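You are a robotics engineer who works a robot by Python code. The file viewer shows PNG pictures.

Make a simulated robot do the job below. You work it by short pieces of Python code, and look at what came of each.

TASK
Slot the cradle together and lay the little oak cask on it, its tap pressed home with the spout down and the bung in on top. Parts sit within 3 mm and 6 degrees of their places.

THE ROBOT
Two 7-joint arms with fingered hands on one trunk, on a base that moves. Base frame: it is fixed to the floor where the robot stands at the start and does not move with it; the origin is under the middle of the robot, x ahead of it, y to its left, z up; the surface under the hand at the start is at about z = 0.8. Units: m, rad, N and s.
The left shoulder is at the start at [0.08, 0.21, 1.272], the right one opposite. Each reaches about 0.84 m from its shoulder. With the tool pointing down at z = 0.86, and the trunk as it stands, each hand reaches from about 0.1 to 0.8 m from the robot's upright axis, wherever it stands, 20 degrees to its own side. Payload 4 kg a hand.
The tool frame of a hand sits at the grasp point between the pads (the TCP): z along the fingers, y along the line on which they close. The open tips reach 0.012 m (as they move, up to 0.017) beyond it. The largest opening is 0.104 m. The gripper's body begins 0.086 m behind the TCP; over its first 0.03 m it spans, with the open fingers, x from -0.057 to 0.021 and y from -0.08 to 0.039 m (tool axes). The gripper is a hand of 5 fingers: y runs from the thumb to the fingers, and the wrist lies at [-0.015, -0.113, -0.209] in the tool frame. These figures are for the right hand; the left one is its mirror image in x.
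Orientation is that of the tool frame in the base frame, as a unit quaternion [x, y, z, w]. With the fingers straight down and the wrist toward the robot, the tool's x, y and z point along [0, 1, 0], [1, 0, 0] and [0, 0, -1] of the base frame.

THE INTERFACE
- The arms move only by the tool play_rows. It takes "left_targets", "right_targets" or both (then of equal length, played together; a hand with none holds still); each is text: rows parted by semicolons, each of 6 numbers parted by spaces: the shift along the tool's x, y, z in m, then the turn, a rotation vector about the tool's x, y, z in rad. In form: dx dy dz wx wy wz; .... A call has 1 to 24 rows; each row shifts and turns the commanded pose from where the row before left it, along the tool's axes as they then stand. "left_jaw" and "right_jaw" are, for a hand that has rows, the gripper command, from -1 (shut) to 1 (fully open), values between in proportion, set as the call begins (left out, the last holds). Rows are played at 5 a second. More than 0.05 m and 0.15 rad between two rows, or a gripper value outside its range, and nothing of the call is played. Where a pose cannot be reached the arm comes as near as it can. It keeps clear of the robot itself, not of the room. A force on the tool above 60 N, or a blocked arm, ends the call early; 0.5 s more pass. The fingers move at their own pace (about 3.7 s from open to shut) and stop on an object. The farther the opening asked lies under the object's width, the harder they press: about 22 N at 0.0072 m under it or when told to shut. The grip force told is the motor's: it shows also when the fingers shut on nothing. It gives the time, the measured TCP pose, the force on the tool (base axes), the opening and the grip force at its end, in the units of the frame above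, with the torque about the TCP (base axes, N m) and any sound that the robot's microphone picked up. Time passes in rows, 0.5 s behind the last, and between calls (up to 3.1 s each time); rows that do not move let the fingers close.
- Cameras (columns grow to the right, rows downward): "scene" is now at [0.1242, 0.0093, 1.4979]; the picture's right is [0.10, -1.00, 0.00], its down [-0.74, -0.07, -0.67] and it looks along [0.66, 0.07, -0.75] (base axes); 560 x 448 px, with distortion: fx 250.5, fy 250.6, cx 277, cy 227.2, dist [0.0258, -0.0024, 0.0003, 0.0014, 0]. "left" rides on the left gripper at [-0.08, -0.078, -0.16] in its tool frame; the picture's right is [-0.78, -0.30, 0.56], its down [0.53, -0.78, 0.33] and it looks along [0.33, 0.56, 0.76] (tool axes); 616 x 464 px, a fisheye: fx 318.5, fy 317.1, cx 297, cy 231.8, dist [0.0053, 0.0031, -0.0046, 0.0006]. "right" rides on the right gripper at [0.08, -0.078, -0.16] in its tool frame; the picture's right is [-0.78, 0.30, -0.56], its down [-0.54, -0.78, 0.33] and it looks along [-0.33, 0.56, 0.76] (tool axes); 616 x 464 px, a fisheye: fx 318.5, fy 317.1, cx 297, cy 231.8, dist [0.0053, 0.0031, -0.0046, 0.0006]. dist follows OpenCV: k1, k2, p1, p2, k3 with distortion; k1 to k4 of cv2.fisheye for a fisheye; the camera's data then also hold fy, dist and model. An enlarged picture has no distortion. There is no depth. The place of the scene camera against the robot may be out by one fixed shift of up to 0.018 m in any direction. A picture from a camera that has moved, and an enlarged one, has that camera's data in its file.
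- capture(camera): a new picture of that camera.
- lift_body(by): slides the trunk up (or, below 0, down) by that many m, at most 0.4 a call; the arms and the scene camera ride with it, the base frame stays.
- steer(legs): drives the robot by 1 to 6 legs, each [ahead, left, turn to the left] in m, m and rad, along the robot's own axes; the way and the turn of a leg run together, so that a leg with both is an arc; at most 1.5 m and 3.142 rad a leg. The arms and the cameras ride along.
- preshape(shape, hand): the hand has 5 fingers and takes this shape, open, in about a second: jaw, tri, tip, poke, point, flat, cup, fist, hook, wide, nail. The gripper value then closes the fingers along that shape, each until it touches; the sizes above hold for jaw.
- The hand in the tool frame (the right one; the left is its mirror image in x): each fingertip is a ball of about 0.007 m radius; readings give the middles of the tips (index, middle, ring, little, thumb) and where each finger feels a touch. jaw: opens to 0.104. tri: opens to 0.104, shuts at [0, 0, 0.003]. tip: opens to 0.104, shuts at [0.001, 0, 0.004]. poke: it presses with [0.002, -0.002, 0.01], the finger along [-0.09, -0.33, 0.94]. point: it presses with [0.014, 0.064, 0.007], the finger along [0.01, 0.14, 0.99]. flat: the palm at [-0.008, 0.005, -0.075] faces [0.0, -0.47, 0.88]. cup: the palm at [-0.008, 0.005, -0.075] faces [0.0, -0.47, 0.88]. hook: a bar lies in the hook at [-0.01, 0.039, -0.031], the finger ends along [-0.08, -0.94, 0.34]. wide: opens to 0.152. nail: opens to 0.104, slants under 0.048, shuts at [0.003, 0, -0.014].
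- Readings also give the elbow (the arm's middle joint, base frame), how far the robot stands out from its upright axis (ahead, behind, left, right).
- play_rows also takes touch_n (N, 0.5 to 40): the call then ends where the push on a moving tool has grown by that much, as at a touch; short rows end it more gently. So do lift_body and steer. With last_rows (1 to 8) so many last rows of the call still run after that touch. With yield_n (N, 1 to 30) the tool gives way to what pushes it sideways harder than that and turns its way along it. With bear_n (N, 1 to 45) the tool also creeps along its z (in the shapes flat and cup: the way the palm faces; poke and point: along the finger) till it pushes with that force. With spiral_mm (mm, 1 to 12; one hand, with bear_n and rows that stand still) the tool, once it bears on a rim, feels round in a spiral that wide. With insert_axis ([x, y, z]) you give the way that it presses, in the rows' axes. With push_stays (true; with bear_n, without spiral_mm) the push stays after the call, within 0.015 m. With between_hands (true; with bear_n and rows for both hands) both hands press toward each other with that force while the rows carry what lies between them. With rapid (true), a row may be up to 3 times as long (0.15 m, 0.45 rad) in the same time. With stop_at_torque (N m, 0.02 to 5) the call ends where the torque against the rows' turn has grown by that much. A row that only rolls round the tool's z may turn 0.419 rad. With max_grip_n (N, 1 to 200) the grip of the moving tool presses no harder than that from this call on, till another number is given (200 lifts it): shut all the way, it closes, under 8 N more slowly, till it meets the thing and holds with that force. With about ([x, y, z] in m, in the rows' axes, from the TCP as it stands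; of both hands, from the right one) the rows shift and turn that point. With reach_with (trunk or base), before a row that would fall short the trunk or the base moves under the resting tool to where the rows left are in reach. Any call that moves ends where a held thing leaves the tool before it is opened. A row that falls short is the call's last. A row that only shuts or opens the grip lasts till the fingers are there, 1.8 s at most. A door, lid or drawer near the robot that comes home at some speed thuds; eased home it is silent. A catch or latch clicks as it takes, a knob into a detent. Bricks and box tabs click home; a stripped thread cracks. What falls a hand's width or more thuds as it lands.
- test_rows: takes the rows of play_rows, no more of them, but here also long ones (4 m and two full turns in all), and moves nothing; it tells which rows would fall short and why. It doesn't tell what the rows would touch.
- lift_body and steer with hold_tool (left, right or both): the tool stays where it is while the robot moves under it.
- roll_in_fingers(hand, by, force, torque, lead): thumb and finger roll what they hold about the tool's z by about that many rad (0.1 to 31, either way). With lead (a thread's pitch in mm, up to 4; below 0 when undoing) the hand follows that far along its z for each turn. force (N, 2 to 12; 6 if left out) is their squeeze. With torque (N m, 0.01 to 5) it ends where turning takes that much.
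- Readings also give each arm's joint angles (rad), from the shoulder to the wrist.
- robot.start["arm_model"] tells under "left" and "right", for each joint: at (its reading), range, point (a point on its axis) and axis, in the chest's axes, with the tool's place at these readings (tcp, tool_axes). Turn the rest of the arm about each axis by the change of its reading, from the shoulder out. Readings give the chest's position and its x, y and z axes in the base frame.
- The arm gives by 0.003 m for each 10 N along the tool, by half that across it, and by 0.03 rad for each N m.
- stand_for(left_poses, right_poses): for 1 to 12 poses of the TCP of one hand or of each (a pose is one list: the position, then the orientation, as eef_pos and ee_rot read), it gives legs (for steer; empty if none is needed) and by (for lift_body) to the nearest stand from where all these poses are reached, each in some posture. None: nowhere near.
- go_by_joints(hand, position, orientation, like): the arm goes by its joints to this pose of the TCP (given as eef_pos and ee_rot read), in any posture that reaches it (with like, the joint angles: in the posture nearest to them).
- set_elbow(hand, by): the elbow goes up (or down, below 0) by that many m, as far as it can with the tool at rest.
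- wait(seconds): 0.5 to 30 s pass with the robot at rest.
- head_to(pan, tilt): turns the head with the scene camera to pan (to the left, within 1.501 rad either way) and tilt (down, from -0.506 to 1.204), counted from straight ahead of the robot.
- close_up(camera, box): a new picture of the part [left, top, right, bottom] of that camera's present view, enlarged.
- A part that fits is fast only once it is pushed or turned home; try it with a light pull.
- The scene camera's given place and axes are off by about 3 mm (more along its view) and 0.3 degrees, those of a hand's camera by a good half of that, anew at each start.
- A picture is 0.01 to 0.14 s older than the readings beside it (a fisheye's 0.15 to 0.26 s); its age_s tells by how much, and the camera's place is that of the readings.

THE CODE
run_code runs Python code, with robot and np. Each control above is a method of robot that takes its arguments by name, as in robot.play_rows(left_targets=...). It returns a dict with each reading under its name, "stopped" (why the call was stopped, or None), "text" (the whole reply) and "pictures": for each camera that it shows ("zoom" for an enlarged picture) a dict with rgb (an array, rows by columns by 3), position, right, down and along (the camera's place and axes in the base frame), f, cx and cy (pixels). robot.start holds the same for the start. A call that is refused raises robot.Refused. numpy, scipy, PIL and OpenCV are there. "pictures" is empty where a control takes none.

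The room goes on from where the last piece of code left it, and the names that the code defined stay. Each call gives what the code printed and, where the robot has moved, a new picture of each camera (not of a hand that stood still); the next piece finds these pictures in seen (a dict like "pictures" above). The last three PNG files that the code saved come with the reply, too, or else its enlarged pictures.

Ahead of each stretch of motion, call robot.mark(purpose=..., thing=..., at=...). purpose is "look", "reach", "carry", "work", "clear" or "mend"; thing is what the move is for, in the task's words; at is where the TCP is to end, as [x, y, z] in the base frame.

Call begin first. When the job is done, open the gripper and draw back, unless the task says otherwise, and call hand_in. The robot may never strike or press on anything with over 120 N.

Request:
begin()

```text
The code runs in /workdir/runs/start0.
clock: 0.0
left_eef_pos: [0.4605, 0.2668, 1.0775]
left_ee_rot: [0.707, 0.707, 0.0, -0.001]
left_contact_force: [0.5, 0.9, -0.4]
left_torque: [-0.03, 0.0, 0.02]
left_gripper_width: 0.1036
left_finger_force: 0.1
left_shape: jaw
left_fingertips: [[-0.0057, 0.0583, 0.003], [0.0118, 0.0586, 0.0041], [0.0276, 0.0601, -0.0005], [0.0433, 0.0567, -0.0184], [0.0, -0.059, 0.0018]]
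left_joint angles: [0.335, 0.599, -0.08, 2.059, 0.22, -2.014, -0.094]
left_elbow: [0.2241, 0.2652, 1.0138]
right_eef_pos: [0.5332, -0.1493, 1.0815]
right_ee_rot: [0.707, 0.707, 0.0, -0.001]
right_contact_force: [0.2, -0.8, -0.3]
right_torque: [0.01, 0.0, -0.01]
right_gripper_width: 0.1036
right_finger_force: 0.0
right_shape: jaw
right_fingertips: [[0.0057, 0.058, 0.0035], [-0.0111, 0.059, 0.0036], [-0.0279, 0.0593, 0.0003], [-0.0435, 0.0567, -0.0192], [-0.0001, -0.0591, 0.002]]
right_joint angles: [0.119, 0.754, -0.323, 1.805, 0.108, -1.885, 0.262]
right_elbow: [0.2693, -0.2378, 1.0388]
trunk travel left (down, up): [-0.647, 0.193]
robot x, y, heading: [-0.0026, 0.0036, 0.001]
stands out: [0.61, 0.27, 0.33, 0.294]
chest position: [0.0045, -0.0, 1.2716]
chest axes: [[1.0, 0.0, -0.0026], [0.0, 1.0, -0.0003], [0.0026, 0.0003, 1.0]]
head pan, tilt: [0.098, 0.84]
at 0 s; pictures: scene, right, left
```

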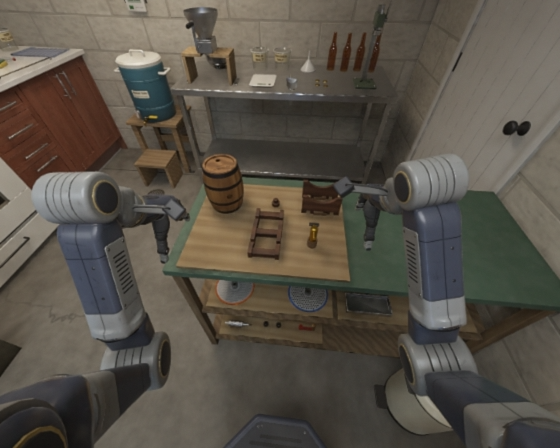

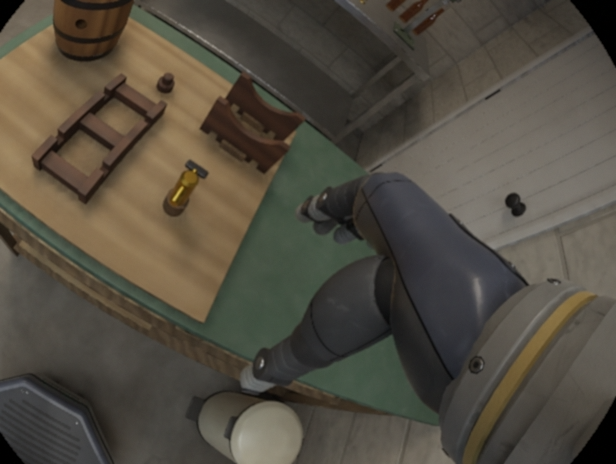

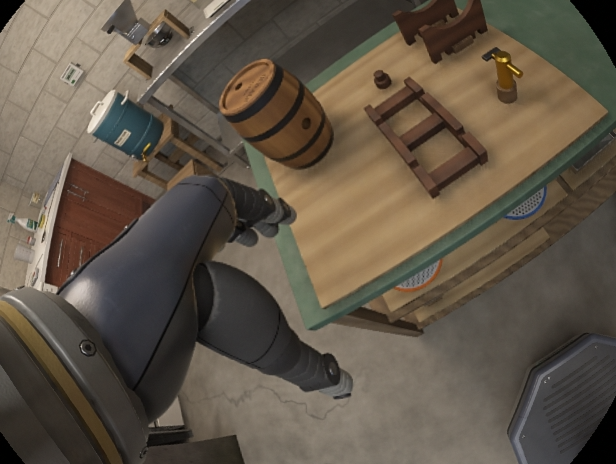

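```python
from PIL import Image
import cv2, json
print(robot.start.keys())
for k,v in robot.start['pictures'].items():
    print(k,{a:(b if a!='rgb' else b.shape) for a,b in v.items()})
print(robot.start['arm_model'])
def cu(cam,box,name=None):
    r=robot.close_up(camera=cam,box=box)
    p=r['pictures']['zoom']
    if name: Image.fromarray(p['rgb']).save(name)
    return p
z1=cu('scene',[180,140,370,292],'z1.png')
print({a:(b if a!='rgb' else b.shape) for a,b in z1.items()})
z2=cu('left',[200,0,560,270],'z2.png')
z3=cu('right',[10,0,330,240],'z3.png')
```

```text
dict_keys(['stopped', 'text', 'clock', 'left_eef_pos', 'left_ee_rot', 'left_contact_force', 'left_torque', 'left_gripper_width', 'left_finger_force', 'left_shape', 'left_fingertips', 'left_joint angles', 'left_elbow', 'right_eef_pos', 'right_ee_rot', 'right_contact_force', 'right_torque', 'right_gripper_width', 'right_finger_force', 'right_shape', 'right_fingertips', 'right_joint angles', 'right_elbow', 'trunk travel left (down, up)', 'robot x, y, heading', 'stands out', 'chest position', 'chest axes', 'head pan, tilt', 'pictures', 'arm_model'])
scene {'position': array([0.1242, 0.0093, 1.4979]), 'right': array([ 0.0982, -0.9952,  0.    ]), 'down': array([-0.7427, -0.0733, -0.6656]), 'along': array([ 0.6624,  0.0654, -0.7463]), 'f': 250.5, 'cx': 277.0, 'cy': 227.2, 'fy': 250.6, 'dist': array([ 0.0258, -0.0024,  0.0003,  0.0014,  0.    ]), 'model': 'radial', 'age_s': 0.035, 'rgb': (448, 560, 3)}
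right {'position': array([ 0.4569, -0.0707,  1.2411]), 'right': array([ 0.2959, -0.7754,  0.5577]), 'down': array([-0.777 , -0.535 , -0.3315]), 'along': array([ 0.5555, -0.3353, -0.7609]), 'f': 318.5, 'cx': 297.0, 'cy': 231.8, 'fy': 317.1, 'dist': array([ 0.0053,  0.0031, -0.0046,  0.0006]), 'model': 'fisheye', 'age_s': 0.159, 'rgb': (464, 616, 3)}
left {'position': array([0.3832, 0.1866, 1.2369]), 'right': array([-0.2953, -0.7764, -0.5568]), 'down': array([-0.7769,  0.5343, -0.3329]), 'along': array([ 0.556 ,  0.3343, -0.761 ]), 'f': 318.5, 'cx': 297.0, 'cy': 231.8, 'fy': 317.1, 'dist': array([ 0.0053,  0.0031, -0.0046,  0.0006]), 'model': 'fisheye', 'age_s': 0.162, 'rgb': (464, 616, 3)}
{'left': {'at': [0.33563, 0.59917, -0.07976, 2.06019, 0.21904, -2.01394, -0.09495], 'range': [[-1.8675, 1.8675], [-1.15192, 2.16421], [-2.56563, 2.56563], [0.03491, 2.56563], [-2.86234, 2.86234], [-2.00713, 2.00713], [-3.00197, 3.00197]], 'point': [[0.0765, 0.2096, 0.0704], [0.0767, 0.2097, 0.0004], [0.1248, 0.2264, -0.0738], [0.221, 0.2615, -0.2582], [0.2479, 0.2646, -0.164], [0.341, 0.282, 0.0167], [0.3834, 0.282, -0.039]], 'axis': [[-0.0026, -0.0003, 1.0], [0.3294, -0.9442, 0.0006], [-0.5347, -0.186, 0.8243], [0.2663, -0.9629, -0.0445], [-0.4566, -0.0853, -0.8856], [0.0754, -0.9955, 0.057], [-0.6051, -0.0002, 0.7961]], 'slides': [False, False, False, False, False, False, False], 'tcp': [0.4554, 0.2671, -0.1921], 'tool_axes': [[0.0001, 1.0, 0.0004], [1.0, -0.0001, 0.0041], [0.0041, 0.0004, -1.0]]}, 'right': {'at': [0.11921, 0.75485, -0.32358, 1.80415, 0.10873, -1.88478, 0.26145], 'range': [[-1.8675, 1.8675], [-1.15192, 2.16421], [-2.56563, 2.56563], [0.03491, 2.56563], [-2.86234, 2.86234], [-2.00713, 2.00713], [-3.00197, 3.00197]], 'point': [[0.0765, -0.2104, 0.0702], [0.0767, -0.2103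, 0.0002], [0.1381, -0.2177, -0.0652], [0.2669, -0.2394, -0.2308], [0.3026, -0.2153, -0.1427], [0.4136, -0.1652, 0.0209], [0.456, -0.1651, -0.0348]], 'axis': [[0.0026, 0.0003, -1.0], [-0.1189, -0.9929, -0.0006], [0.6822, -0.0813, -0.7266], [0.1166, -0.969, 0.2178], [0.5445, 0.2458, 0.8019], [0.206, -0.966, 0.1562], [0.6051, 0.0003, -0.7961]], 'slides': [False, False, False, False, False, False, False], 'tcp': [0.528, -0.1501, -0.1878], 'tool_axes': [[-0.0003, 1.0, 0.0002], [1.0, 0.0003, 0.0042], [0.0042, 0.0002, -1.0]]}}
{'position': array([0.1242, 0.0093, 1.4979]), 'right': array([ 0.0982, -0.9952,  0.    ]), 'down': array([-0.7427, -0.0733, -0.6656]), 'along': array([ 0.6624,  0.0654, -0.7463]), 'f': 736.4, 'cx': 286.2, 'cy': 255.4, 'age_s': 0.035, 'rgb': (445, 560, 3)}
at 0 s; pictures: z1.png, z2.png, z3.png
```

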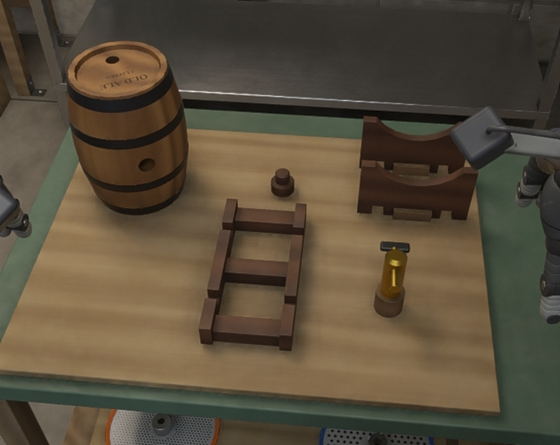

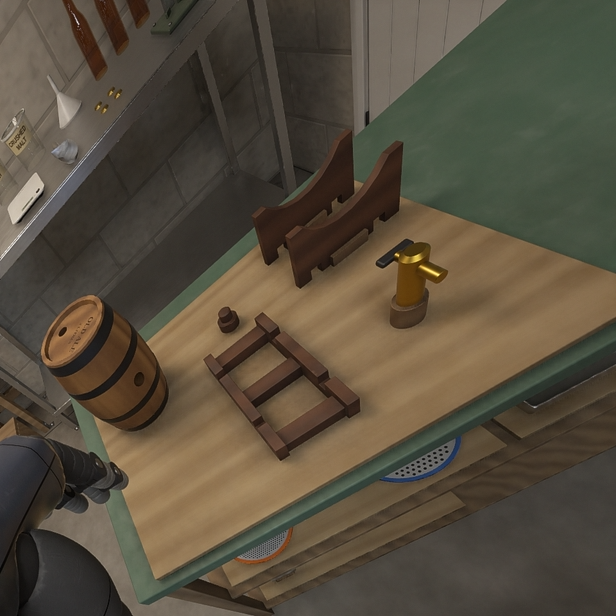

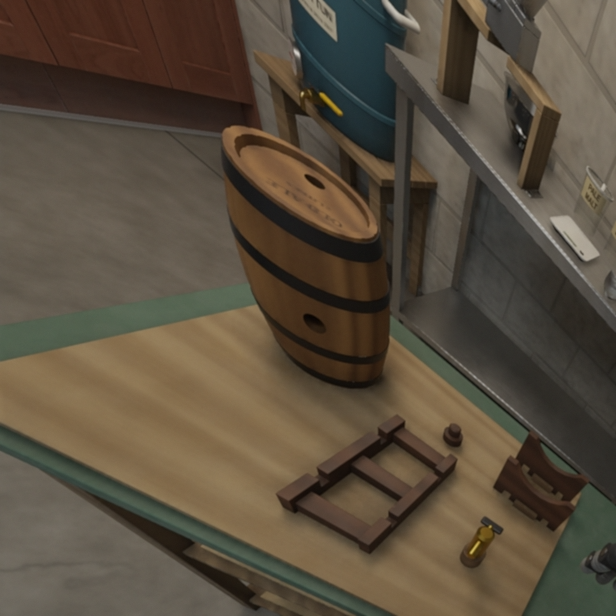

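```python
s_base=cu('scene',[228,198,308,262],'z1.png')
s_sad=cu('scene',[282,168,362,232],'z2.png')
s_cask=cu('scene',[178,146,268,218],'z3.png')
for p in (s_base,s_sad,s_cask):print({a:(b if a!='rgb' else b.shape) for a,b in p.items()})
```

```text
{'position': array([0.1242, 0.0093, 1.4979]), 'right': array([ 0.0982, -0.9952,  0.    ]), 'down': array([-0.7427, -0.0733, -0.6656]), 'along': array([ 0.6624,  0.0654, -0.7463]), 'f': 1746.3, 'cx': 342.7, 'cy': 203.2, 'age_s': 0.035, 'rgb': (445, 560, 3)}
{'position': array([0.1242, 0.0093, 1.4979]), 'right': array([ 0.0982, -0.9952,  0.    ]), 'down': array([-0.7427, -0.0733, -0.6656]), 'along': array([ 0.6624,  0.0654, -0.7463]), 'f': 1746.3, 'cx': -32.2, 'cy': 412.0, 'age_s': 0.035, 'rgb': (445, 560, 3)}
{'position': array([0.1242, 0.0093, 1.4979]), 'right': array([ 0.0982, -0.9952,  0.    ]), 'down': array([-0.7427, -0.0733, -0.6656]), 'along': array([ 0.6624,  0.0654, -0.7463]), 'f': 1554.3, 'cx': 614.4, 'cy': 502.2, 'age_s': 0.035, 'rgb': (445, 560, 3)}
at 0 s; pictures: z1.png, z2.png, z3.png
```

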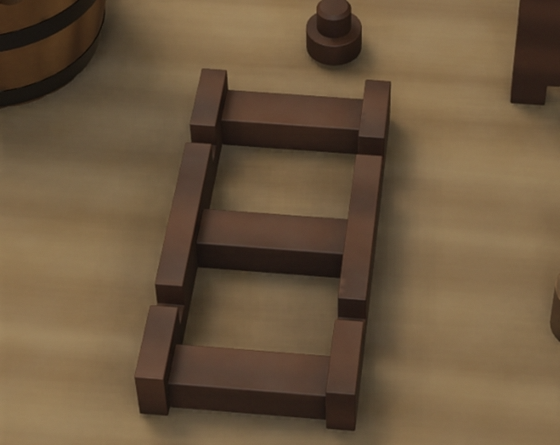

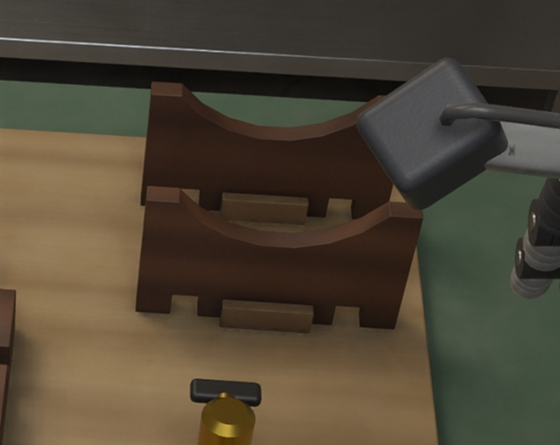

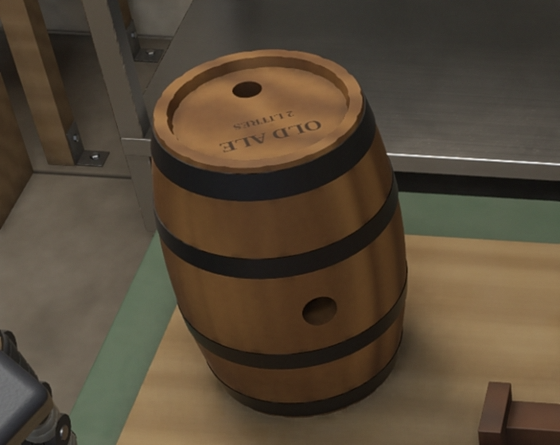

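```python
l_base=cu('left',[355,65,505,205],'z1.png')
l_sad=cu('left',[385,0,535,112],'z2.png')
l_cask=cu('left',[205,45,355,180],'z3.png')
for p in (l_base,l_sad,l_cask):print({a:(b if a!='rgb' else b.shape) for a,b in p.items()})
```

```text
{'position': array([0.3832, 0.1866, 1.2369]), 'right': array([-0.2953, -0.7764, -0.5568]), 'down': array([-0.7769,  0.5343, -0.3329]), 'along': array([ 0.556 ,  0.3343, -0.761 ]), 'f': 910.7, 'cx': -168.2, 'cy': 662.6, 'age_s': 0.162, 'rgb': (616, 616, 3)}
{'position': array([0.3832, 0.1866, 1.2369]), 'right': array([-0.2953, -0.7764, -0.5568]), 'down': array([-0.7769,  0.5343, -0.3329]), 'along': array([ 0.556 ,  0.3343, -0.761 ]), 'f': 668.0, 'cx': -199.2, 'cy': 842.5, 'age_s': 0.162, 'rgb': (616, 616, 3)}
{'position': array([0.3832, 0.1866, 1.2369]), 'right': array([-0.2953, -0.7764, -0.5568]), 'down': array([-0.7769,  0.5343, -0.3329]), 'along': array([ 0.556 ,  0.3343, -0.761 ]), 'f': 1127.3, 'cx': 380.6, 'cy': 789.1, 'age_s': 0.162, 'rgb': (616, 616, 3)}
at 0 s; pictures: z1.png, z2.png, z3.png
```

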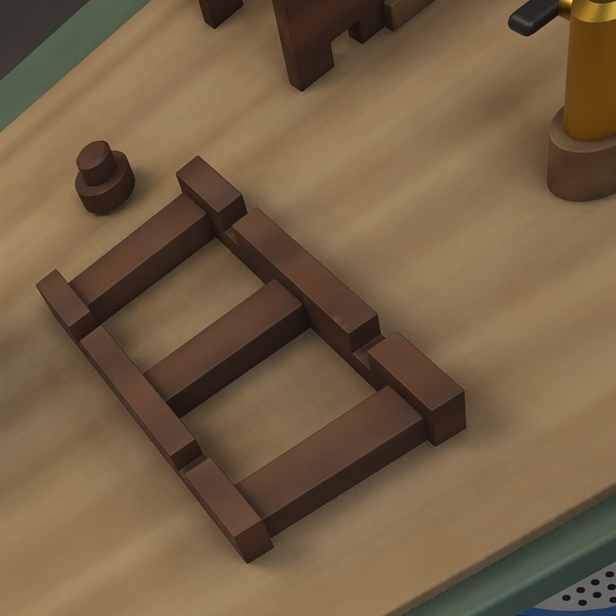

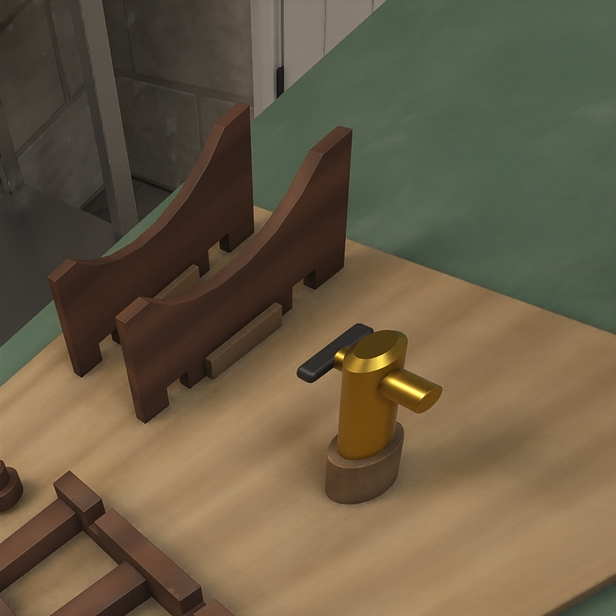

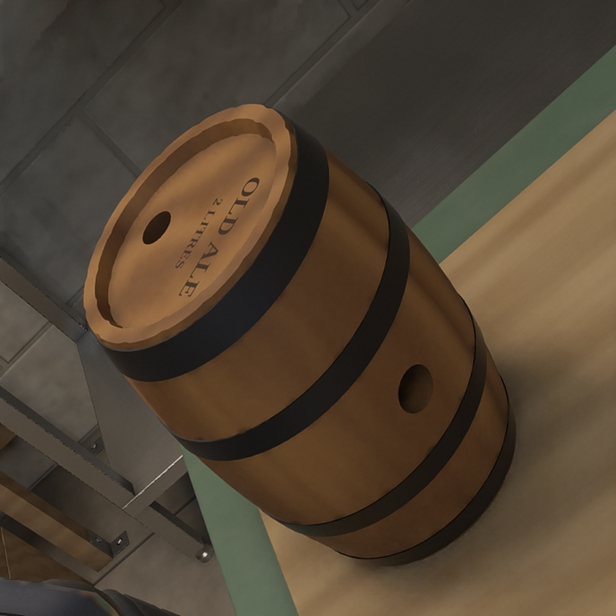

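```python
r_base=cu('right',[25,62,185,205],'z4.png')
r_sad=cu('right',[150,65,315,225],'z5.png')
r_cask=cu('right',[40,0,150,80],'z6.png')
for p in (r_base,r_sad,r_cask):print({a:(b if a!='rgb' else b.shape) for a,b in p.items()})
```

```text
{'position': array([ 0.4569, -0.0707,  1.2411]), 'right': array([ 0.2959, -0.7754,  0.5577]), 'down': array([-0.777 , -0.535 , -0.3315]), 'along': array([ 0.5555, -0.3353, -0.7609]), 'f': 640.4, 'cx': 851.3, 'cy': 603.1, 'age_s': 0.159, 'rgb': (616, 616, 3)}
{'position': array([ 0.4569, -0.0707,  1.2411]), 'right': array([ 0.2959, -0.7754,  0.5577]), 'down': array([-0.777 , -0.535 , -0.3315]), 'along': array([ 0.5555, -0.3353, -0.7609]), 'f': 1001.3, 'cx': 553.6, 'cy': 634.2, 'age_s': 0.159, 'rgb': (616, 616, 3)}
{'position': array([ 0.4569, -0.0707,  1.2411]), 'right': array([ 0.2959, -0.7754,  0.5577]), 'down': array([-0.777 , -0.535 , -0.3315]), 'along': array([ 0.5555, -0.3353, -0.7609]), 'f': 717.4, 'cx': 1004.9, 'cy': 964.8, 'age_s': 0.159, 'rgb': (616, 616, 3)}
at 0 s; pictures: z4.png, z5.png, z6.png
```

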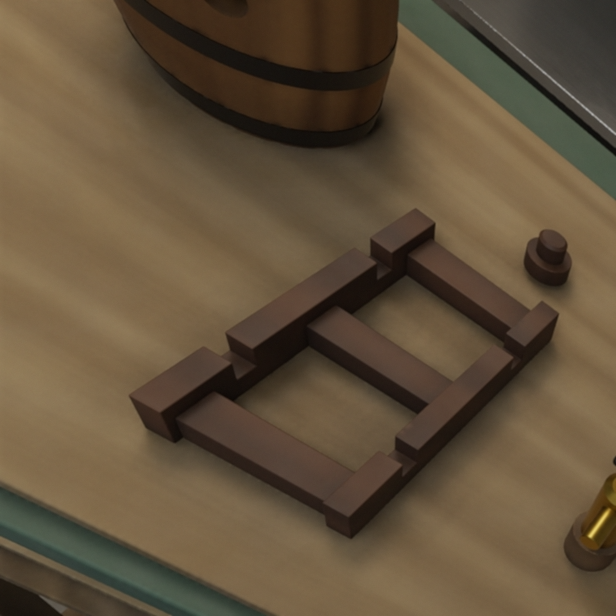

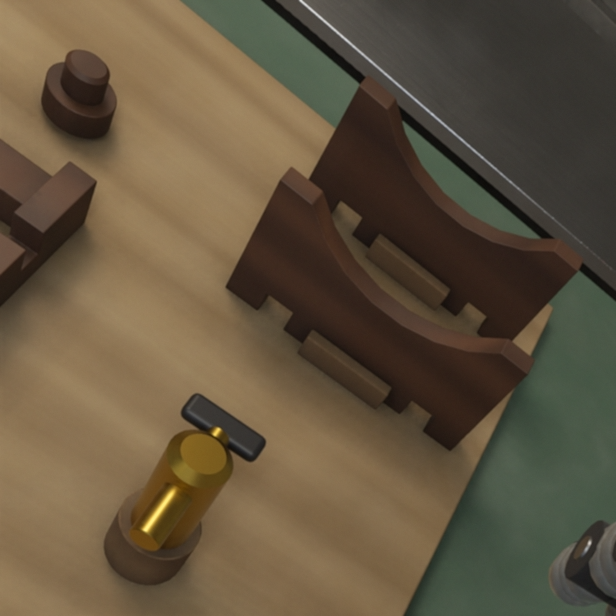

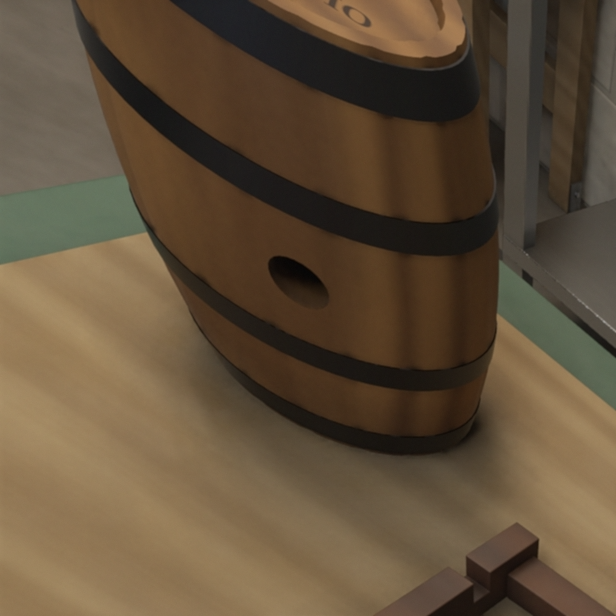

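```python
np.set_printoptions(precision=4,suppress=True,linewidth=160)
from scipy.spatial.transform import Rotation as Rot
from scipy.optimize import least_squares
def camR(p):
    M=np.array([p['right'],p['down'],p['along']],float).T
    u,s,vt=np.linalg.svd(M); return u@vt
def ray(p,uv):
    uv=np.array(uv,float)
    K=np.array([[p['f'],0,p['cx']],[0,p.get('fy',p['f']),p['cy']],[0,0,1]])
    if p.get('model')=='fisheye':
        n=cv2.fisheye.undistortPoints(uv.reshape(1,1,2),K,np.array(p['dist'],float)).ravel()
    elif p.get('model')=='radial':
        n=cv2.undistortPoints(uv.reshape(1,1,2),K,np.array(p['dist'],float)).ravel()
    else: n=np.array([(uv[0]-p['cx'])/K[0,0],(uv[1]-p['cy'])/K[1,1]])
    d=camR(p)@np.array([n[0],n[1],1]); return np.array(p['position'],float),d/np.linalg.norm(d)
def proj(p,X):
    X=np.atleast_2d(np.array(X,float)); c=(X-p['position'])@camR(p)
    K=np.array([[p['f'],0,p['cx']],[0,p.get('fy',p['f']),p['cy']],[0,0,1]])
    if p.get('model')=='fisheye':
        return cv2.fisheye.projectPoints(c.reshape(-1,1,3),np.zeros(3),np.zeros(3),K,np.array(p['dist'],float))[0].reshape(-1,2)
    if p.get('model')=='radial':
        return cv2.projectPoints(c.reshape(-1,1,3),np.zeros(3),np.zeros(3),K,np.array(p['dist'],float))[0].reshape(-1,2)
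    return np.stack([c[:,0]/c[:,2]*K[0,0]+K[0,2],c[:,1]/c[:,2]*K[1,1]+K[1,2]],1)
def tri(*obs):
    A=np.zeros((3,3));b=np.zeros(3);rs=[]
    for p,uv in obs:
        o,d=ray(p,uv);M=np.eye(3)-np.outer(d,d);A+=M;b+=M@o;rs.append((o,M))
    X=np.linalg.solve(A,b)
    return X,np.array([np.linalg.norm(M@(X-o)) for o,M in rs])*1000
def onz(p,uv,z):
    o,d=ray(p,uv);return o+d*(z-o[2])/d[2]
P={
'L near-left top':[(136,377),(232,540),(130,395)],
'L near-right top':[(165,379),(263,519),(160,412)],
'L near-right bot':[(168,415),(272,546),(174,442)],
'L far-left top':[(201,69),(36,287),(415,209)],
'L far-right top':[(227,70),(55,269),(435,223)],
'R far-left top':[(365,80),(176,173),(540,301)],
'R far-right top':[(391,81),(196,155),(559,314)],
'R near-left top':[(327,392),(433,411),(323,502)],
'R near-right top':[(357,394),(464,391),(349,517)],
'R near-right bot':[(355,430),(465,427),(351,538)],
}
for k,(a,b,c) in P.items():
    print(k,*tri((l_base,b),(r_base,c)),'|',*tri((s_base,a),(l_base,b),(r_base,c)))
Q={
'S1 near-left bot':[(136,311),(146,423),(226,287)],
'S1 near-right bot':[(395,328),(344,267),(452,449)],
'S1 near-left top':[(146,200),(128,323),(279,181)],
'S1 near-right top':[(421,219),(352,129),(526,375)],
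'S2 near-left top':[(150,94),(58,280),(359,87)],
'tap top':[(228,414),(377,344),(203,453)],
}
for k,(a,b,c) in Q.items():
    print(k,*tri((l_sad,b),(r_sad,c)),'|',*tri((s_sad,a),(l_sad,b),(r_sad,c)))
print('bung top',*tri((l_base,(93,152)),(r_sad,(87,66))),*tri((s_base,(334,8)),(l_base,(93,152)),(r_sad,(87,66))))
print('bunghole',*tri((l_cask,(415,388)),(r_cask,(298,282))),*tri((s_cask,(319,311)),(l_cask,(415,388)),(r_cask,(298,282))))
print('taphole',*tri((l_cask,(157,228)),(z3,(314,181))),*tri((s_cask,(247,89)),(l_cask,(157,228)),(z3,(314,181))))
```

```text
L near-left top [0.6059 0.1539 0.8359] [1.0652 1.0652] | [0.606 0.155 0.829] [5.6812 2.8397 4.0307]
L near-right top [0.6044 0.1388 0.8398] [1.0375 1.0375] | [0.6044 0.1401 0.8324] [6.1996 3.3649 4.1418]
L near-right bot [0.6051 0.1395 0.8105] [0.5338 0.5338] | [0.6054 0.141  0.8019] [6.4895 4.0204 3.8273]
L far-left top [0.8157 0.1545 0.8372] [0.075 0.075] | [0.8141 0.155  0.8338] [7.1135 3.7316 3.4168]
L far-right top [0.8153 0.1406 0.8389] [0.4723 0.4723] | [0.8135 0.1408 0.8354] [7.4228 4.2421 3.198 ]
R far-left top [0.8126 0.0637 0.8415] [0.469 0.469] | [0.8108 0.0639 0.838 ] [7.6194 4.3512 3.2885]
R far-right top [0.8155 0.0503 0.8397] [0.8036 0.8036] | [0.8137 0.0503 0.8359] [7.7845 4.7556 3.043 ]
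R near-left top [0.6045 0.0621 0.8406] [1.0983 1.0983] | [0.6045 0.0628 0.833 ] [6.55   3.7491 4.1712]
R near-right top [0.6048 0.0489 0.84  ] [0.8455 0.8455] | [0.6048 0.0491 0.8325] [6.3016 3.6613 3.8996]
R near-right bot [0.6051 0.049  0.8115] [0.8103 0.8103] | [0.6052 0.0495 0.8028] [6.7054 4.162  3.9719]
S1 near-left bot [ 0.8338 -0.0169  0.8123] [0.0494 0.0494] | [ 0.8321 -0.0168  0.8082] [8.0767 4.2058 3.9113]
S1 near-right bot [ 0.8349 -0.16    0.8129] [0.7322 0.7322] | [ 0.8336 -0.1608  0.8081] [8.47   3.7102 4.8685]
S1 near-left top [ 0.8305 -0.0167  0.8957] [0.0049 0.0049] | [ 0.827  -0.0162  0.894 ] [7.092  3.4652 3.6732]
S1 near-right top [ 0.8315 -0.1582  0.8965] [0.7557 0.7557] | [ 0.828 -0.158  0.894] [8.344  4.8886 3.4917]
S2 near-left top [ 0.9201 -0.0165  0.8961] [0.399 0.399] | [ 0.9137 -0.0157  0.8961] [7.2414 3.8986 3.6963]
tap top [ 0.678  -0.0585  0.9056] [0.6093 0.6093] | [ 0.6769 -0.0587  0.9   ] [8.5868 4.2957 4.6362]
bung top [0.8659 0.0863 0.8453] [0.6853 0.6853] [0.8626 0.0864 0.8428] [8.135  4.7106 3.4613]
bunghole [0.7971 0.2471 0.9046] [0.6081 0.6081] [0.7944 0.2473 0.9021] [7.3925 4.2751 3.149 ]
taphole [0.8834 0.2976 0.9938] [0.8352 0.8352] [0.8767 0.2954 0.9937] [6.5091 4.0101 3.2058]
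at 0 s; pictures: none, as the robot has not moved
```

```python
S0=robot.start['pictures']
def cuat(cam,X,half,pic=None,name=None):
    pic=pic or robot.capture(camera=cam)['pictures'][cam]
    u,v=proj(pic,X)[0]
    H,W=pic['rgb'].shape[:2]
    hy=half*0.8 if cam=='scene' else half
    box=[int(max(0,u-half)),int(max(0,v-hy)),int(min(W,u+half)),int(min(H,v+hy))]
    p=cu(cam,box,name);p['cam']=cam
    return p
def gam(a,g=0.6): return (255*(a/255.)**g).astype(np.uint8)
b_s=cuat('scene',[0.866,0.086,0.82],22);b_l=cuat('left',[0.866,0.086,0.828],22);b_r=cuat('right',[0.866,0.086,0.828],22)
for i,p in enumerate((b_s,b_l,b_r)): Image.fromarray(gam(p['rgb'])).save(f'z{i+1}.png');print(p['f'])
```

```text
3189.5
2297.9
2297.9
at 0 s; pictures: z1.png, z2.png, z3.png
```

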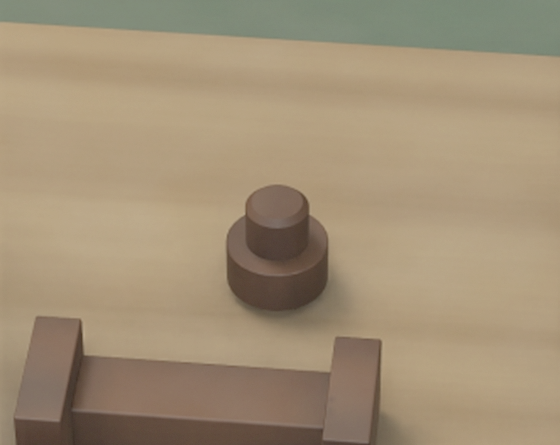

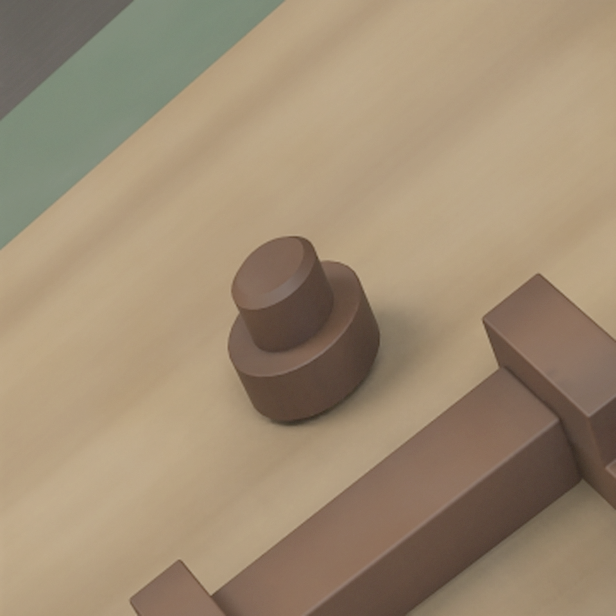

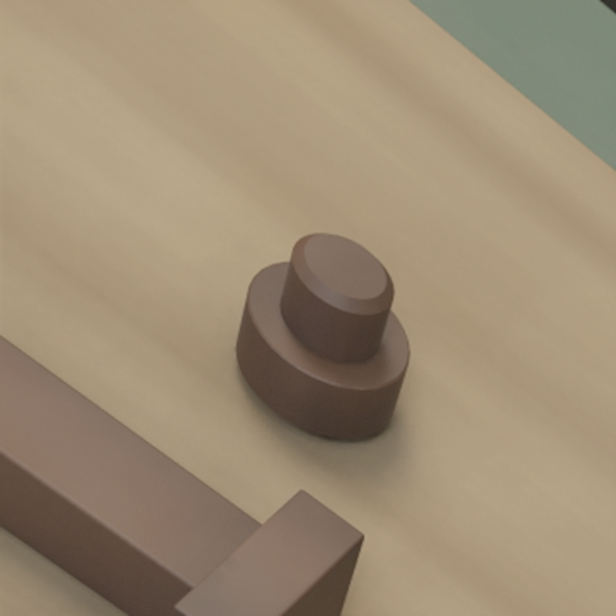

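```python
from scipy.ndimage import map_coordinates, gaussian_filter
for p in (s_base,s_sad,s_cask,z1):p['cam']='scene'
for p in (l_base,l_sad,l_cask,z2):p['cam']='left'
for p in (r_base,r_sad,r_cask,z3):p['cam']='right'
for k in S0:S0[k]['cam']=k
CAL={'scene':np.zeros(6),'left':np.zeros(6),'right':np.zeros(6)}
def cor(p,cal=None):
    c=(cal or CAL)[p['cam']];R=camR(p);q=dict(p)
    q['position']=np.array(p['position'])+R@c[:3]
    R2=R@Rot.from_rotvec(c[3:]).as_matrix()
    q['right'],q['down'],q['along']=R2.T
    return q
obs=[]
for k,(a,b,c) in P.items(): obs.append([(s_base,a),(l_base,b),(r_base,c)])
for k,(a,b,c) in Q.items(): obs.append([(s_sad,a),(l_sad,b),(r_sad,c)])
obs.append([(s_cask,(319,311)),(l_cask,(415,388)),(r_cask,(298,282))])
obs.append([(s_cask,(247,89)),(l_cask,(157,228)),(z3,(314,181))])
SIG={'scene':np.array([.01]*3+[.004]*3),'left':np.array([.0015]*3+[.0025]*3),'right':np.array([.0015]*3+[.0025]*3)}
names=['scene','left','right']
def f(x):
    cal={n:x[6*i:6*i+6] for i,n in enumerate(names)}
    r=[cal[n]/SIG[n] for n in names]
    for o in obs:
        oo=[(cor(p,cal),uv) for p,uv in o];X,_=tri(*oo)
        for p,uv in oo:r.append((proj(p,X)[0]-uv)/1.5)
    return np.concatenate(r)
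s=least_squares(f,np.zeros(18),x_scale=0.003,loss='soft_l1')
CAL={n:s.x[6*i:6*i+6] for i,n in enumerate(names)};print(CAL)
for n,o in zip(list(P)+list(Q)+['bh','th'],obs):print(n,*tri(*[(cor(p),uv) for p,uv in o]))
sb=cor(s_base)
for uv in [(191,124),(218,126),(186,142),(211,144),(156,285),(183,286),(150,305),(179,306),(359,136),(385,138),(356,154),(382,156),(339,297),(366,299),(335,318),(364,320)]:
    print(uv,onz(sb,uv,0.839))
sc=cor(S0['scene'])
for uv,z in [((164,268),0.8),((350,284),0.8),((560,308),0.8),((215,344),0),((257,416),0.2),((306,421),0.2),((257,416),0.3),((306,421),0.3),((177,265),0.81),((350,281),0.81),((339,186),0.81)]:print(uv,onz(sc,uv,z))
print(tri((sc,(257,416)),(cor(S0['left']),(566,334))),tri((sc,(306,421)),(cor(S0['right']),(29,375))))
```

```text
{'scene': array([-0.0006, -0.0109, -0.003 , -0.0001,  0.0012, -0.0027]), 'left': array([-0.    , -0.0005,  0.0027, -0.0012, -0.0007,  0.0006]), 'right': array([ 0.0002,  0.001 , -0.0016,  0.0007,  0.0001,  0.0003])}
L near-left top [0.6059 0.1548 0.8361] [0.6633 0.7578 0.1792]
L near-right top [0.6044 0.1401 0.8393] [0.0884 0.3903 0.3033]
L near-right bot [0.6053 0.1409 0.8093] [0.367  0.4143 0.0671]
L far-left top [0.8166 0.1559 0.836 ] [0.3153 0.2202 0.0961]
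L far-right top [0.8163 0.1418 0.8374] [0.4554 0.4506 0.3744]
R far-left top [0.8146 0.0649 0.839 ] [0.078  0.398  0.3957]
R far-right top [0.8178 0.0512 0.8367] [0.478  0.8633 0.6797]
R near-left top [0.6051 0.0635 0.8388] [0.0822 0.3468 0.2955]
R near-right top [0.6055 0.0499 0.8382] [0.4908 0.3254 0.1859]
R near-right bot [0.6057 0.0502 0.8091] [0.2355 0.1685 0.1163]
S1 near-left bot [ 0.8371 -0.0163  0.8082] [0.2904 0.173  0.1319]
S1 near-right bot [ 0.8406 -0.1618  0.8062] [0.3795 0.4712 0.8448]
S1 near-left top [ 0.8339 -0.0158  0.8927] [0.7964 0.632  0.2013]
S1 near-right top [ 0.8372 -0.1599  0.891 ] [0.2781 0.7645 0.5159]
S2 near-left top [ 0.9241 -0.0155  0.893 ] [0.7871 0.4365 0.4253]
tap top [ 0.6802 -0.0581  0.9014] [0.8255 0.33   0.5514]
bh [0.7968 0.2483 0.9044] [0.3531 0.3903 0.2871]
th [0.8828 0.2983 0.9939] [0.4172 0.2198 0.2201]
(191, 124) [0.7716 0.1542 0.839 ]
(218, 126) [0.7716 0.1397 0.839 ]
(186, 142) [0.7582 0.1548 0.839 ]
(211, 144) [0.7581 0.1414 0.839 ]
(156, 285) [0.6605 0.154  0.839 ]
(183, 286) [0.6612 0.1407 0.839 ]
(150, 305) [0.6478 0.1548 0.839 ]
(179, 306) [0.6486 0.1406 0.839 ]
(359, 136) [0.7719 0.0641 0.839 ]
(385, 138) [0.7719 0.0503 0.839 ]
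(356, 154) [0.7587 0.0645 0.839 ]
(382, 156) [0.7587 0.0507 0.839 ]
(339, 297) [0.6621 0.0637 0.839 ]
(366, 299) [0.6622 0.0504 0.839 ]
(335, 318) [0.649  0.0643 0.839 ]
(364, 320) [0.6492 0.0502 0.839 ]
(164, 268) [0.5416 0.4231 0.8   ]
(350, 284) [ 0.5439 -0.1802  0.8   ]
(560, 308) [ 0.5316 -0.7679  0.8   ]
(215, 344) [0.5505 0.402  0.    ]
(257, 416) [0.2387 0.102  0.2   ]
(306, 421) [ 0.2432 -0.1005  0.2   ]
(257, 416) [0.2304 0.095  0.3   ]
(306, 421) [ 0.2346 -0.092   0.3   ]
(177, 265) [0.551  0.3798 0.81  ]
(350, 281) [ 0.5486 -0.1785  0.81  ]
(339, 186) [ 1.0162 -0.1744  0.81  ]
(array([0.2662, 0.0529, 0.4708]), array([58.252, 58.252])) (array([ 0.2658, -0.0144,  0.5281]), array([77.406, 77.406]))
at 0 s; pictures: none, as the robot has not moved
```

```python
c_s=cuat('scene',[0.86,0.28,0.985],30);c_l=cuat('left',[0.86,0.28,1.0],45)
t_l=cuat('left',[0.68,-0.058,0.865],40);t_r=cuat('right',[0.68,-0.058,0.865],40);t_s=cuat('scene',[0.68,-0.058,0.85],26)
Image.fromarray(gam(c_s['rgb'],.8)).save('z1.png');Image.fromarray(gam(c_l['rgb'],.8)).save('z2.png')
im=np.zeros((616,616*2+560,3),np.uint8);im[:,:616]=t_l['rgb'];im[:,616:1232]=t_r['rgb'];im[:t_s['rgb'].shape[0],1232:]=t_s['rgb']
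Image.fromarray(gam(im,.8)).save('z3.png')
```

```text
at 0 s; pictures: z1.png, z2.png, z3.png
```

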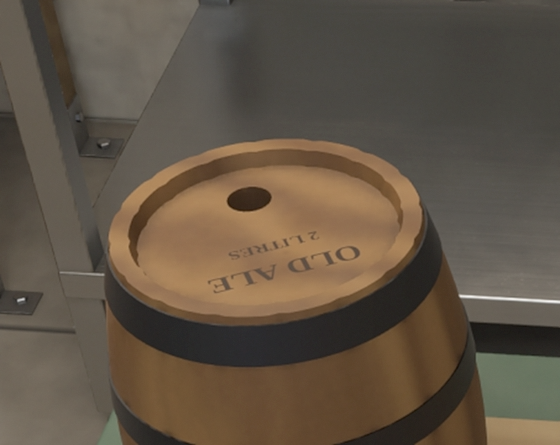

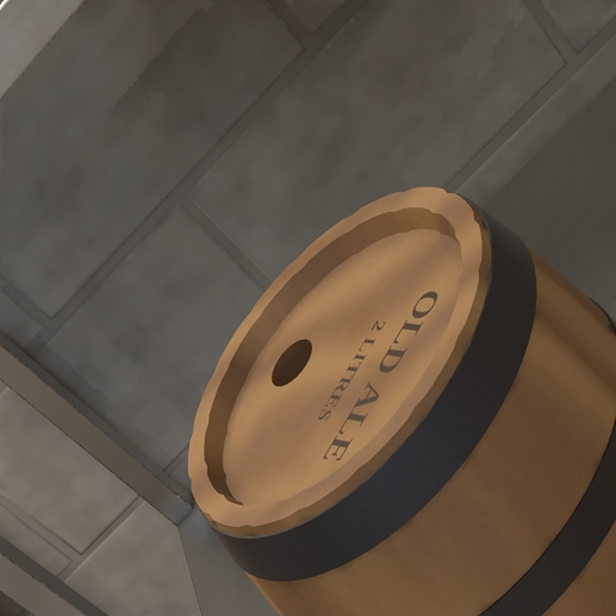

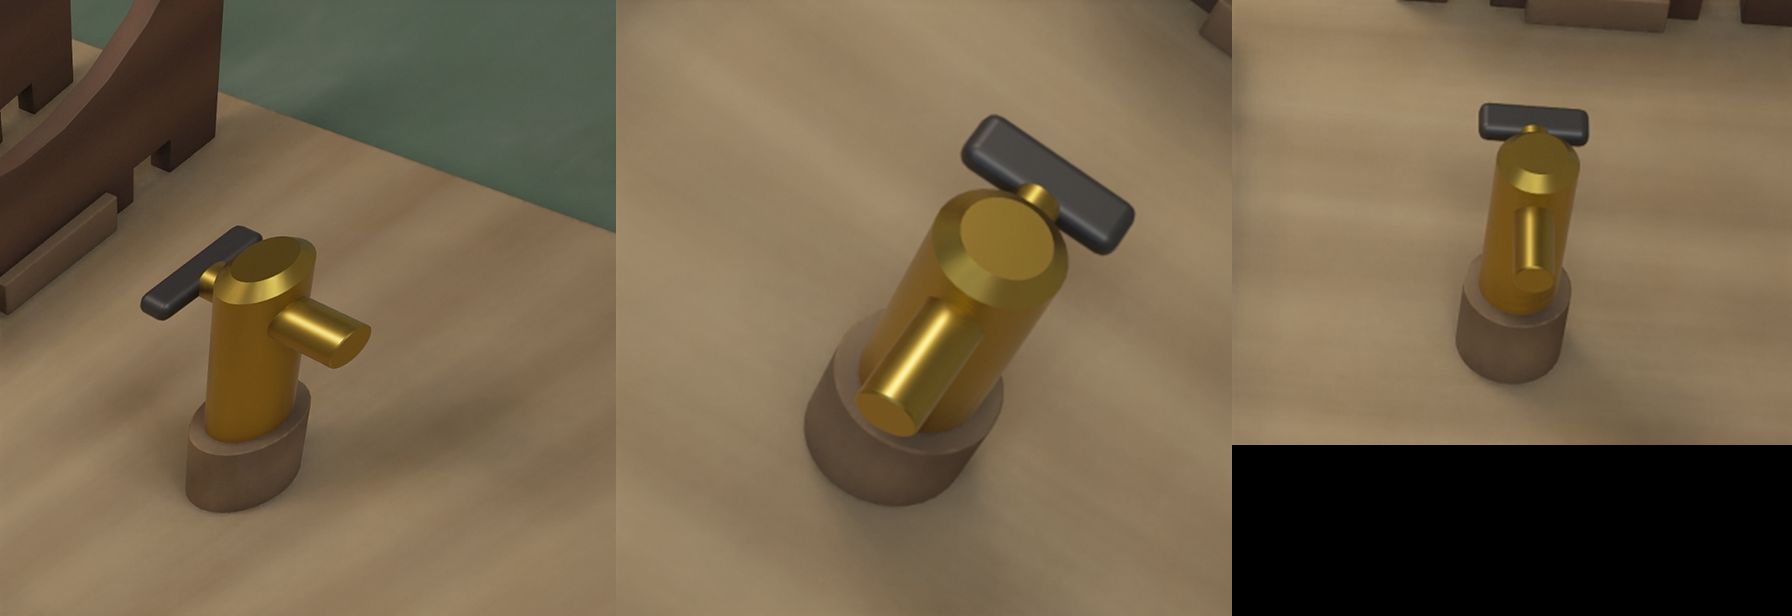

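```python
def circ(c,r,ax=(0,0,1),n=180):
    ax=np.array(ax,float);ax/=np.linalg.norm(ax)
    a=np.cross(ax,[0,1,0] if abs(ax[1])<.9 else [1,0,0]);a/=np.linalg.norm(a);b=np.cross(ax,a)
    t=np.linspace(0,2*np.pi,n+1)
    return np.array(c)+r*(np.outer(np.cos(t),a)+np.outer(np.sin(t),b))
def draw(p,polys,name=None,g=0.75,col=(0,255,255),sc=1):
    im=gam(p['rgb'],g).copy();q=cor(p)
    if sc!=1: im=cv2.resize(im,None,fx=sc,fy=sc,interpolation=cv2.INTER_CUBIC)
    for pl in polys:
        uv=(proj(q,pl)+0.5)*sc-0.5
        if len(uv)==1: cv2.circle(im,tuple(np.round(uv[0]*16).astype(int)),40,col,1,cv2.LINE_AA,4)
        else: cv2.polylines(im,[np.round(uv*16).astype(np.int32)],False,col,1,cv2.LINE_AA,4)
    if name:Image.fromarray(im).save(name)
    return im
def side(ims,name):
    H=max(i.shape[0] for i in ims);W=sum(i.shape[1] for i in ims);o=np.zeros((H,W,3),np.uint8);x=0
    for i in ims:o[:i.shape[0],x:x+i.shape[1]]=i;x+=i.shape[1]
    Image.fromarray(o).save(name)
def T(*o): return tri(*[(cor(p),uv) for p,uv in o])
print('tap top',*T((t_l,(266,260)),(t_r,(1007-616,238)),(t_s,(1538-1232,154))))
print('spout end',*T((t_l,(351,345)),(t_r,(886-616,414)),(t_s,(1534-1232,279))))
print('handle mid',*T((t_r,(1050-616,181)),(t_s,(1534-1232,117))))
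print('taphole',*T((c_s,(249,199)),(c_l,(292,362)),(z3,(314,181))))
print('bung top',*T((b_s,(277,203)),(b_l,(272,265)),(b_r,(343,268))))
# rings: list of (pic,uv)
rings={
'rim':[(c_s,uv) for uv in [(109,240),(135,189),(200,152),(280,139),(350,148),(405,178),(422,212),(400,256),(330,296),(240,314),(160,302),(120,273)]]+[(c_l,uv) for uv in [(189,470),(205,397),(250,317),(320,237),(420,187),(465,202),(480,255),(455,350),(390,445),(300,512),(225,527)]],
'h1lo':[(c_s,uv) for uv in [(130,336),(200,363),(280,362),(360,336),(420,291)]]+[(c_l,uv) for uv in [(280,581),(350,560),(450,469),(515,365),(536,280)]]+[(r_cask,uv) for uv in [(250,57),(330,101),(430,122)]],
'h2up':[(l_cask,uv) for uv in [(215,442),(270,418),(330,357),(375,280),(387,225)]]+[(s_cask,uv) for uv in [(190,245),(255,259),(320,245),(375,207)]]+[(r_cask,uv) for uv in [(150,97),(250,166),(350,209),(430,223)]],
'h3up':[(l_cask,uv) for uv in [(330,523),(380,502),(440,440),(470,375)]]+[(s_cask,uv) for uv in [(220,344),(280,353),(340,338),(385,310)]]+[(r_cask,uv) for uv in [(200,280),(300,343),(420,372)]],
'bot':[(l_cask,uv) for uv in [(385,567),(440,549),(490,500),(514,445)]]+[(s_cask,uv) for uv in [(240,402),(295,416),(350,403),(390,370)]]+[(r_cask,uv) for uv in [(250,385),(330,436),(410,454)]],
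}
ks=list(rings)
def f(x):
    r=[]
    for i,k in enumerate(ks):
        for p,uv in rings[k]:
            X=onz(cor(p),uv,x[2+2*i]);r.append(np.hypot(X[0]-x[0],X[1]-x[1])-x[3+2*i])
    return np.array(r)*1000
s=least_squares(f,[.86,.28,1.0,.06,.98,.065,.94,.07,.87,.07,.815,.06],x_scale=.001)
print(s.x[:2],dict(zip(ks,s.x[2:].reshape(-1,2))),np.std(s.fun))
CK=s.x
pl=[circ([CK[0],CK[1],z],r) for z,r in CK[2:].reshape(-1,2)]
side([draw(p,pl) for p in (s_cask,l_cask,r_cask)],'z1.png')
tp=T((t_l,(266,260)),(t_r,(1007-616,238)),(t_s,(1538-1232,154)))[0]
pl=[circ(tp,.009),circ(tp-[0,0,.004],.013),circ([tp[0],tp[1],.808],.018),circ([tp[0],tp[1],.834],.018),circ([tp[0],tp[1],.834],.013)]
side([draw(p,pl) for p in (t_l,t_r,t_s)],'z2.png')
bp=T((b_s,(277,203)),(b_l,(272,265)),(b_r,(343,268)))[0]
pl=[circ(bp,.008),circ(bp-[0,0,.002],.01),circ(bp-[0,0,.018],.01),circ(bp-[0,0,.018],.016),circ(bp-[0,0,.036],.016)]
side([draw(p,pl) for p in (b_l,b_r,b_s)],'z3.png')
```

```text
tap top [ 0.6808 -0.0581  0.9012] [0.1468 0.1707 0.2269]
spout end [ 0.6448 -0.0585  0.8859] [0.3164 0.3595 0.0439]
handle mid [ 0.7034 -0.0579  0.8928] [0.3961 0.3961]
taphole [0.8825 0.2981 0.9941] [0.2021 0.0467 0.1564]
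bung top [0.8687 0.0878 0.8428] [0.4553 0.4681 0.1056]
[0.8641 0.2868] {'rim': array([0.9965, 0.0585]), 'h1lo': array([0.9778, 0.063 ]), 'h2up': array([0.9417, 0.069 ]), 'h3up': array([0.8679, 0.0693]), 'bot': array([0.8065, 0.0595])} 1.6777191043858828
at 0 s; pictures: z1.png, z2.png, z3.png
```

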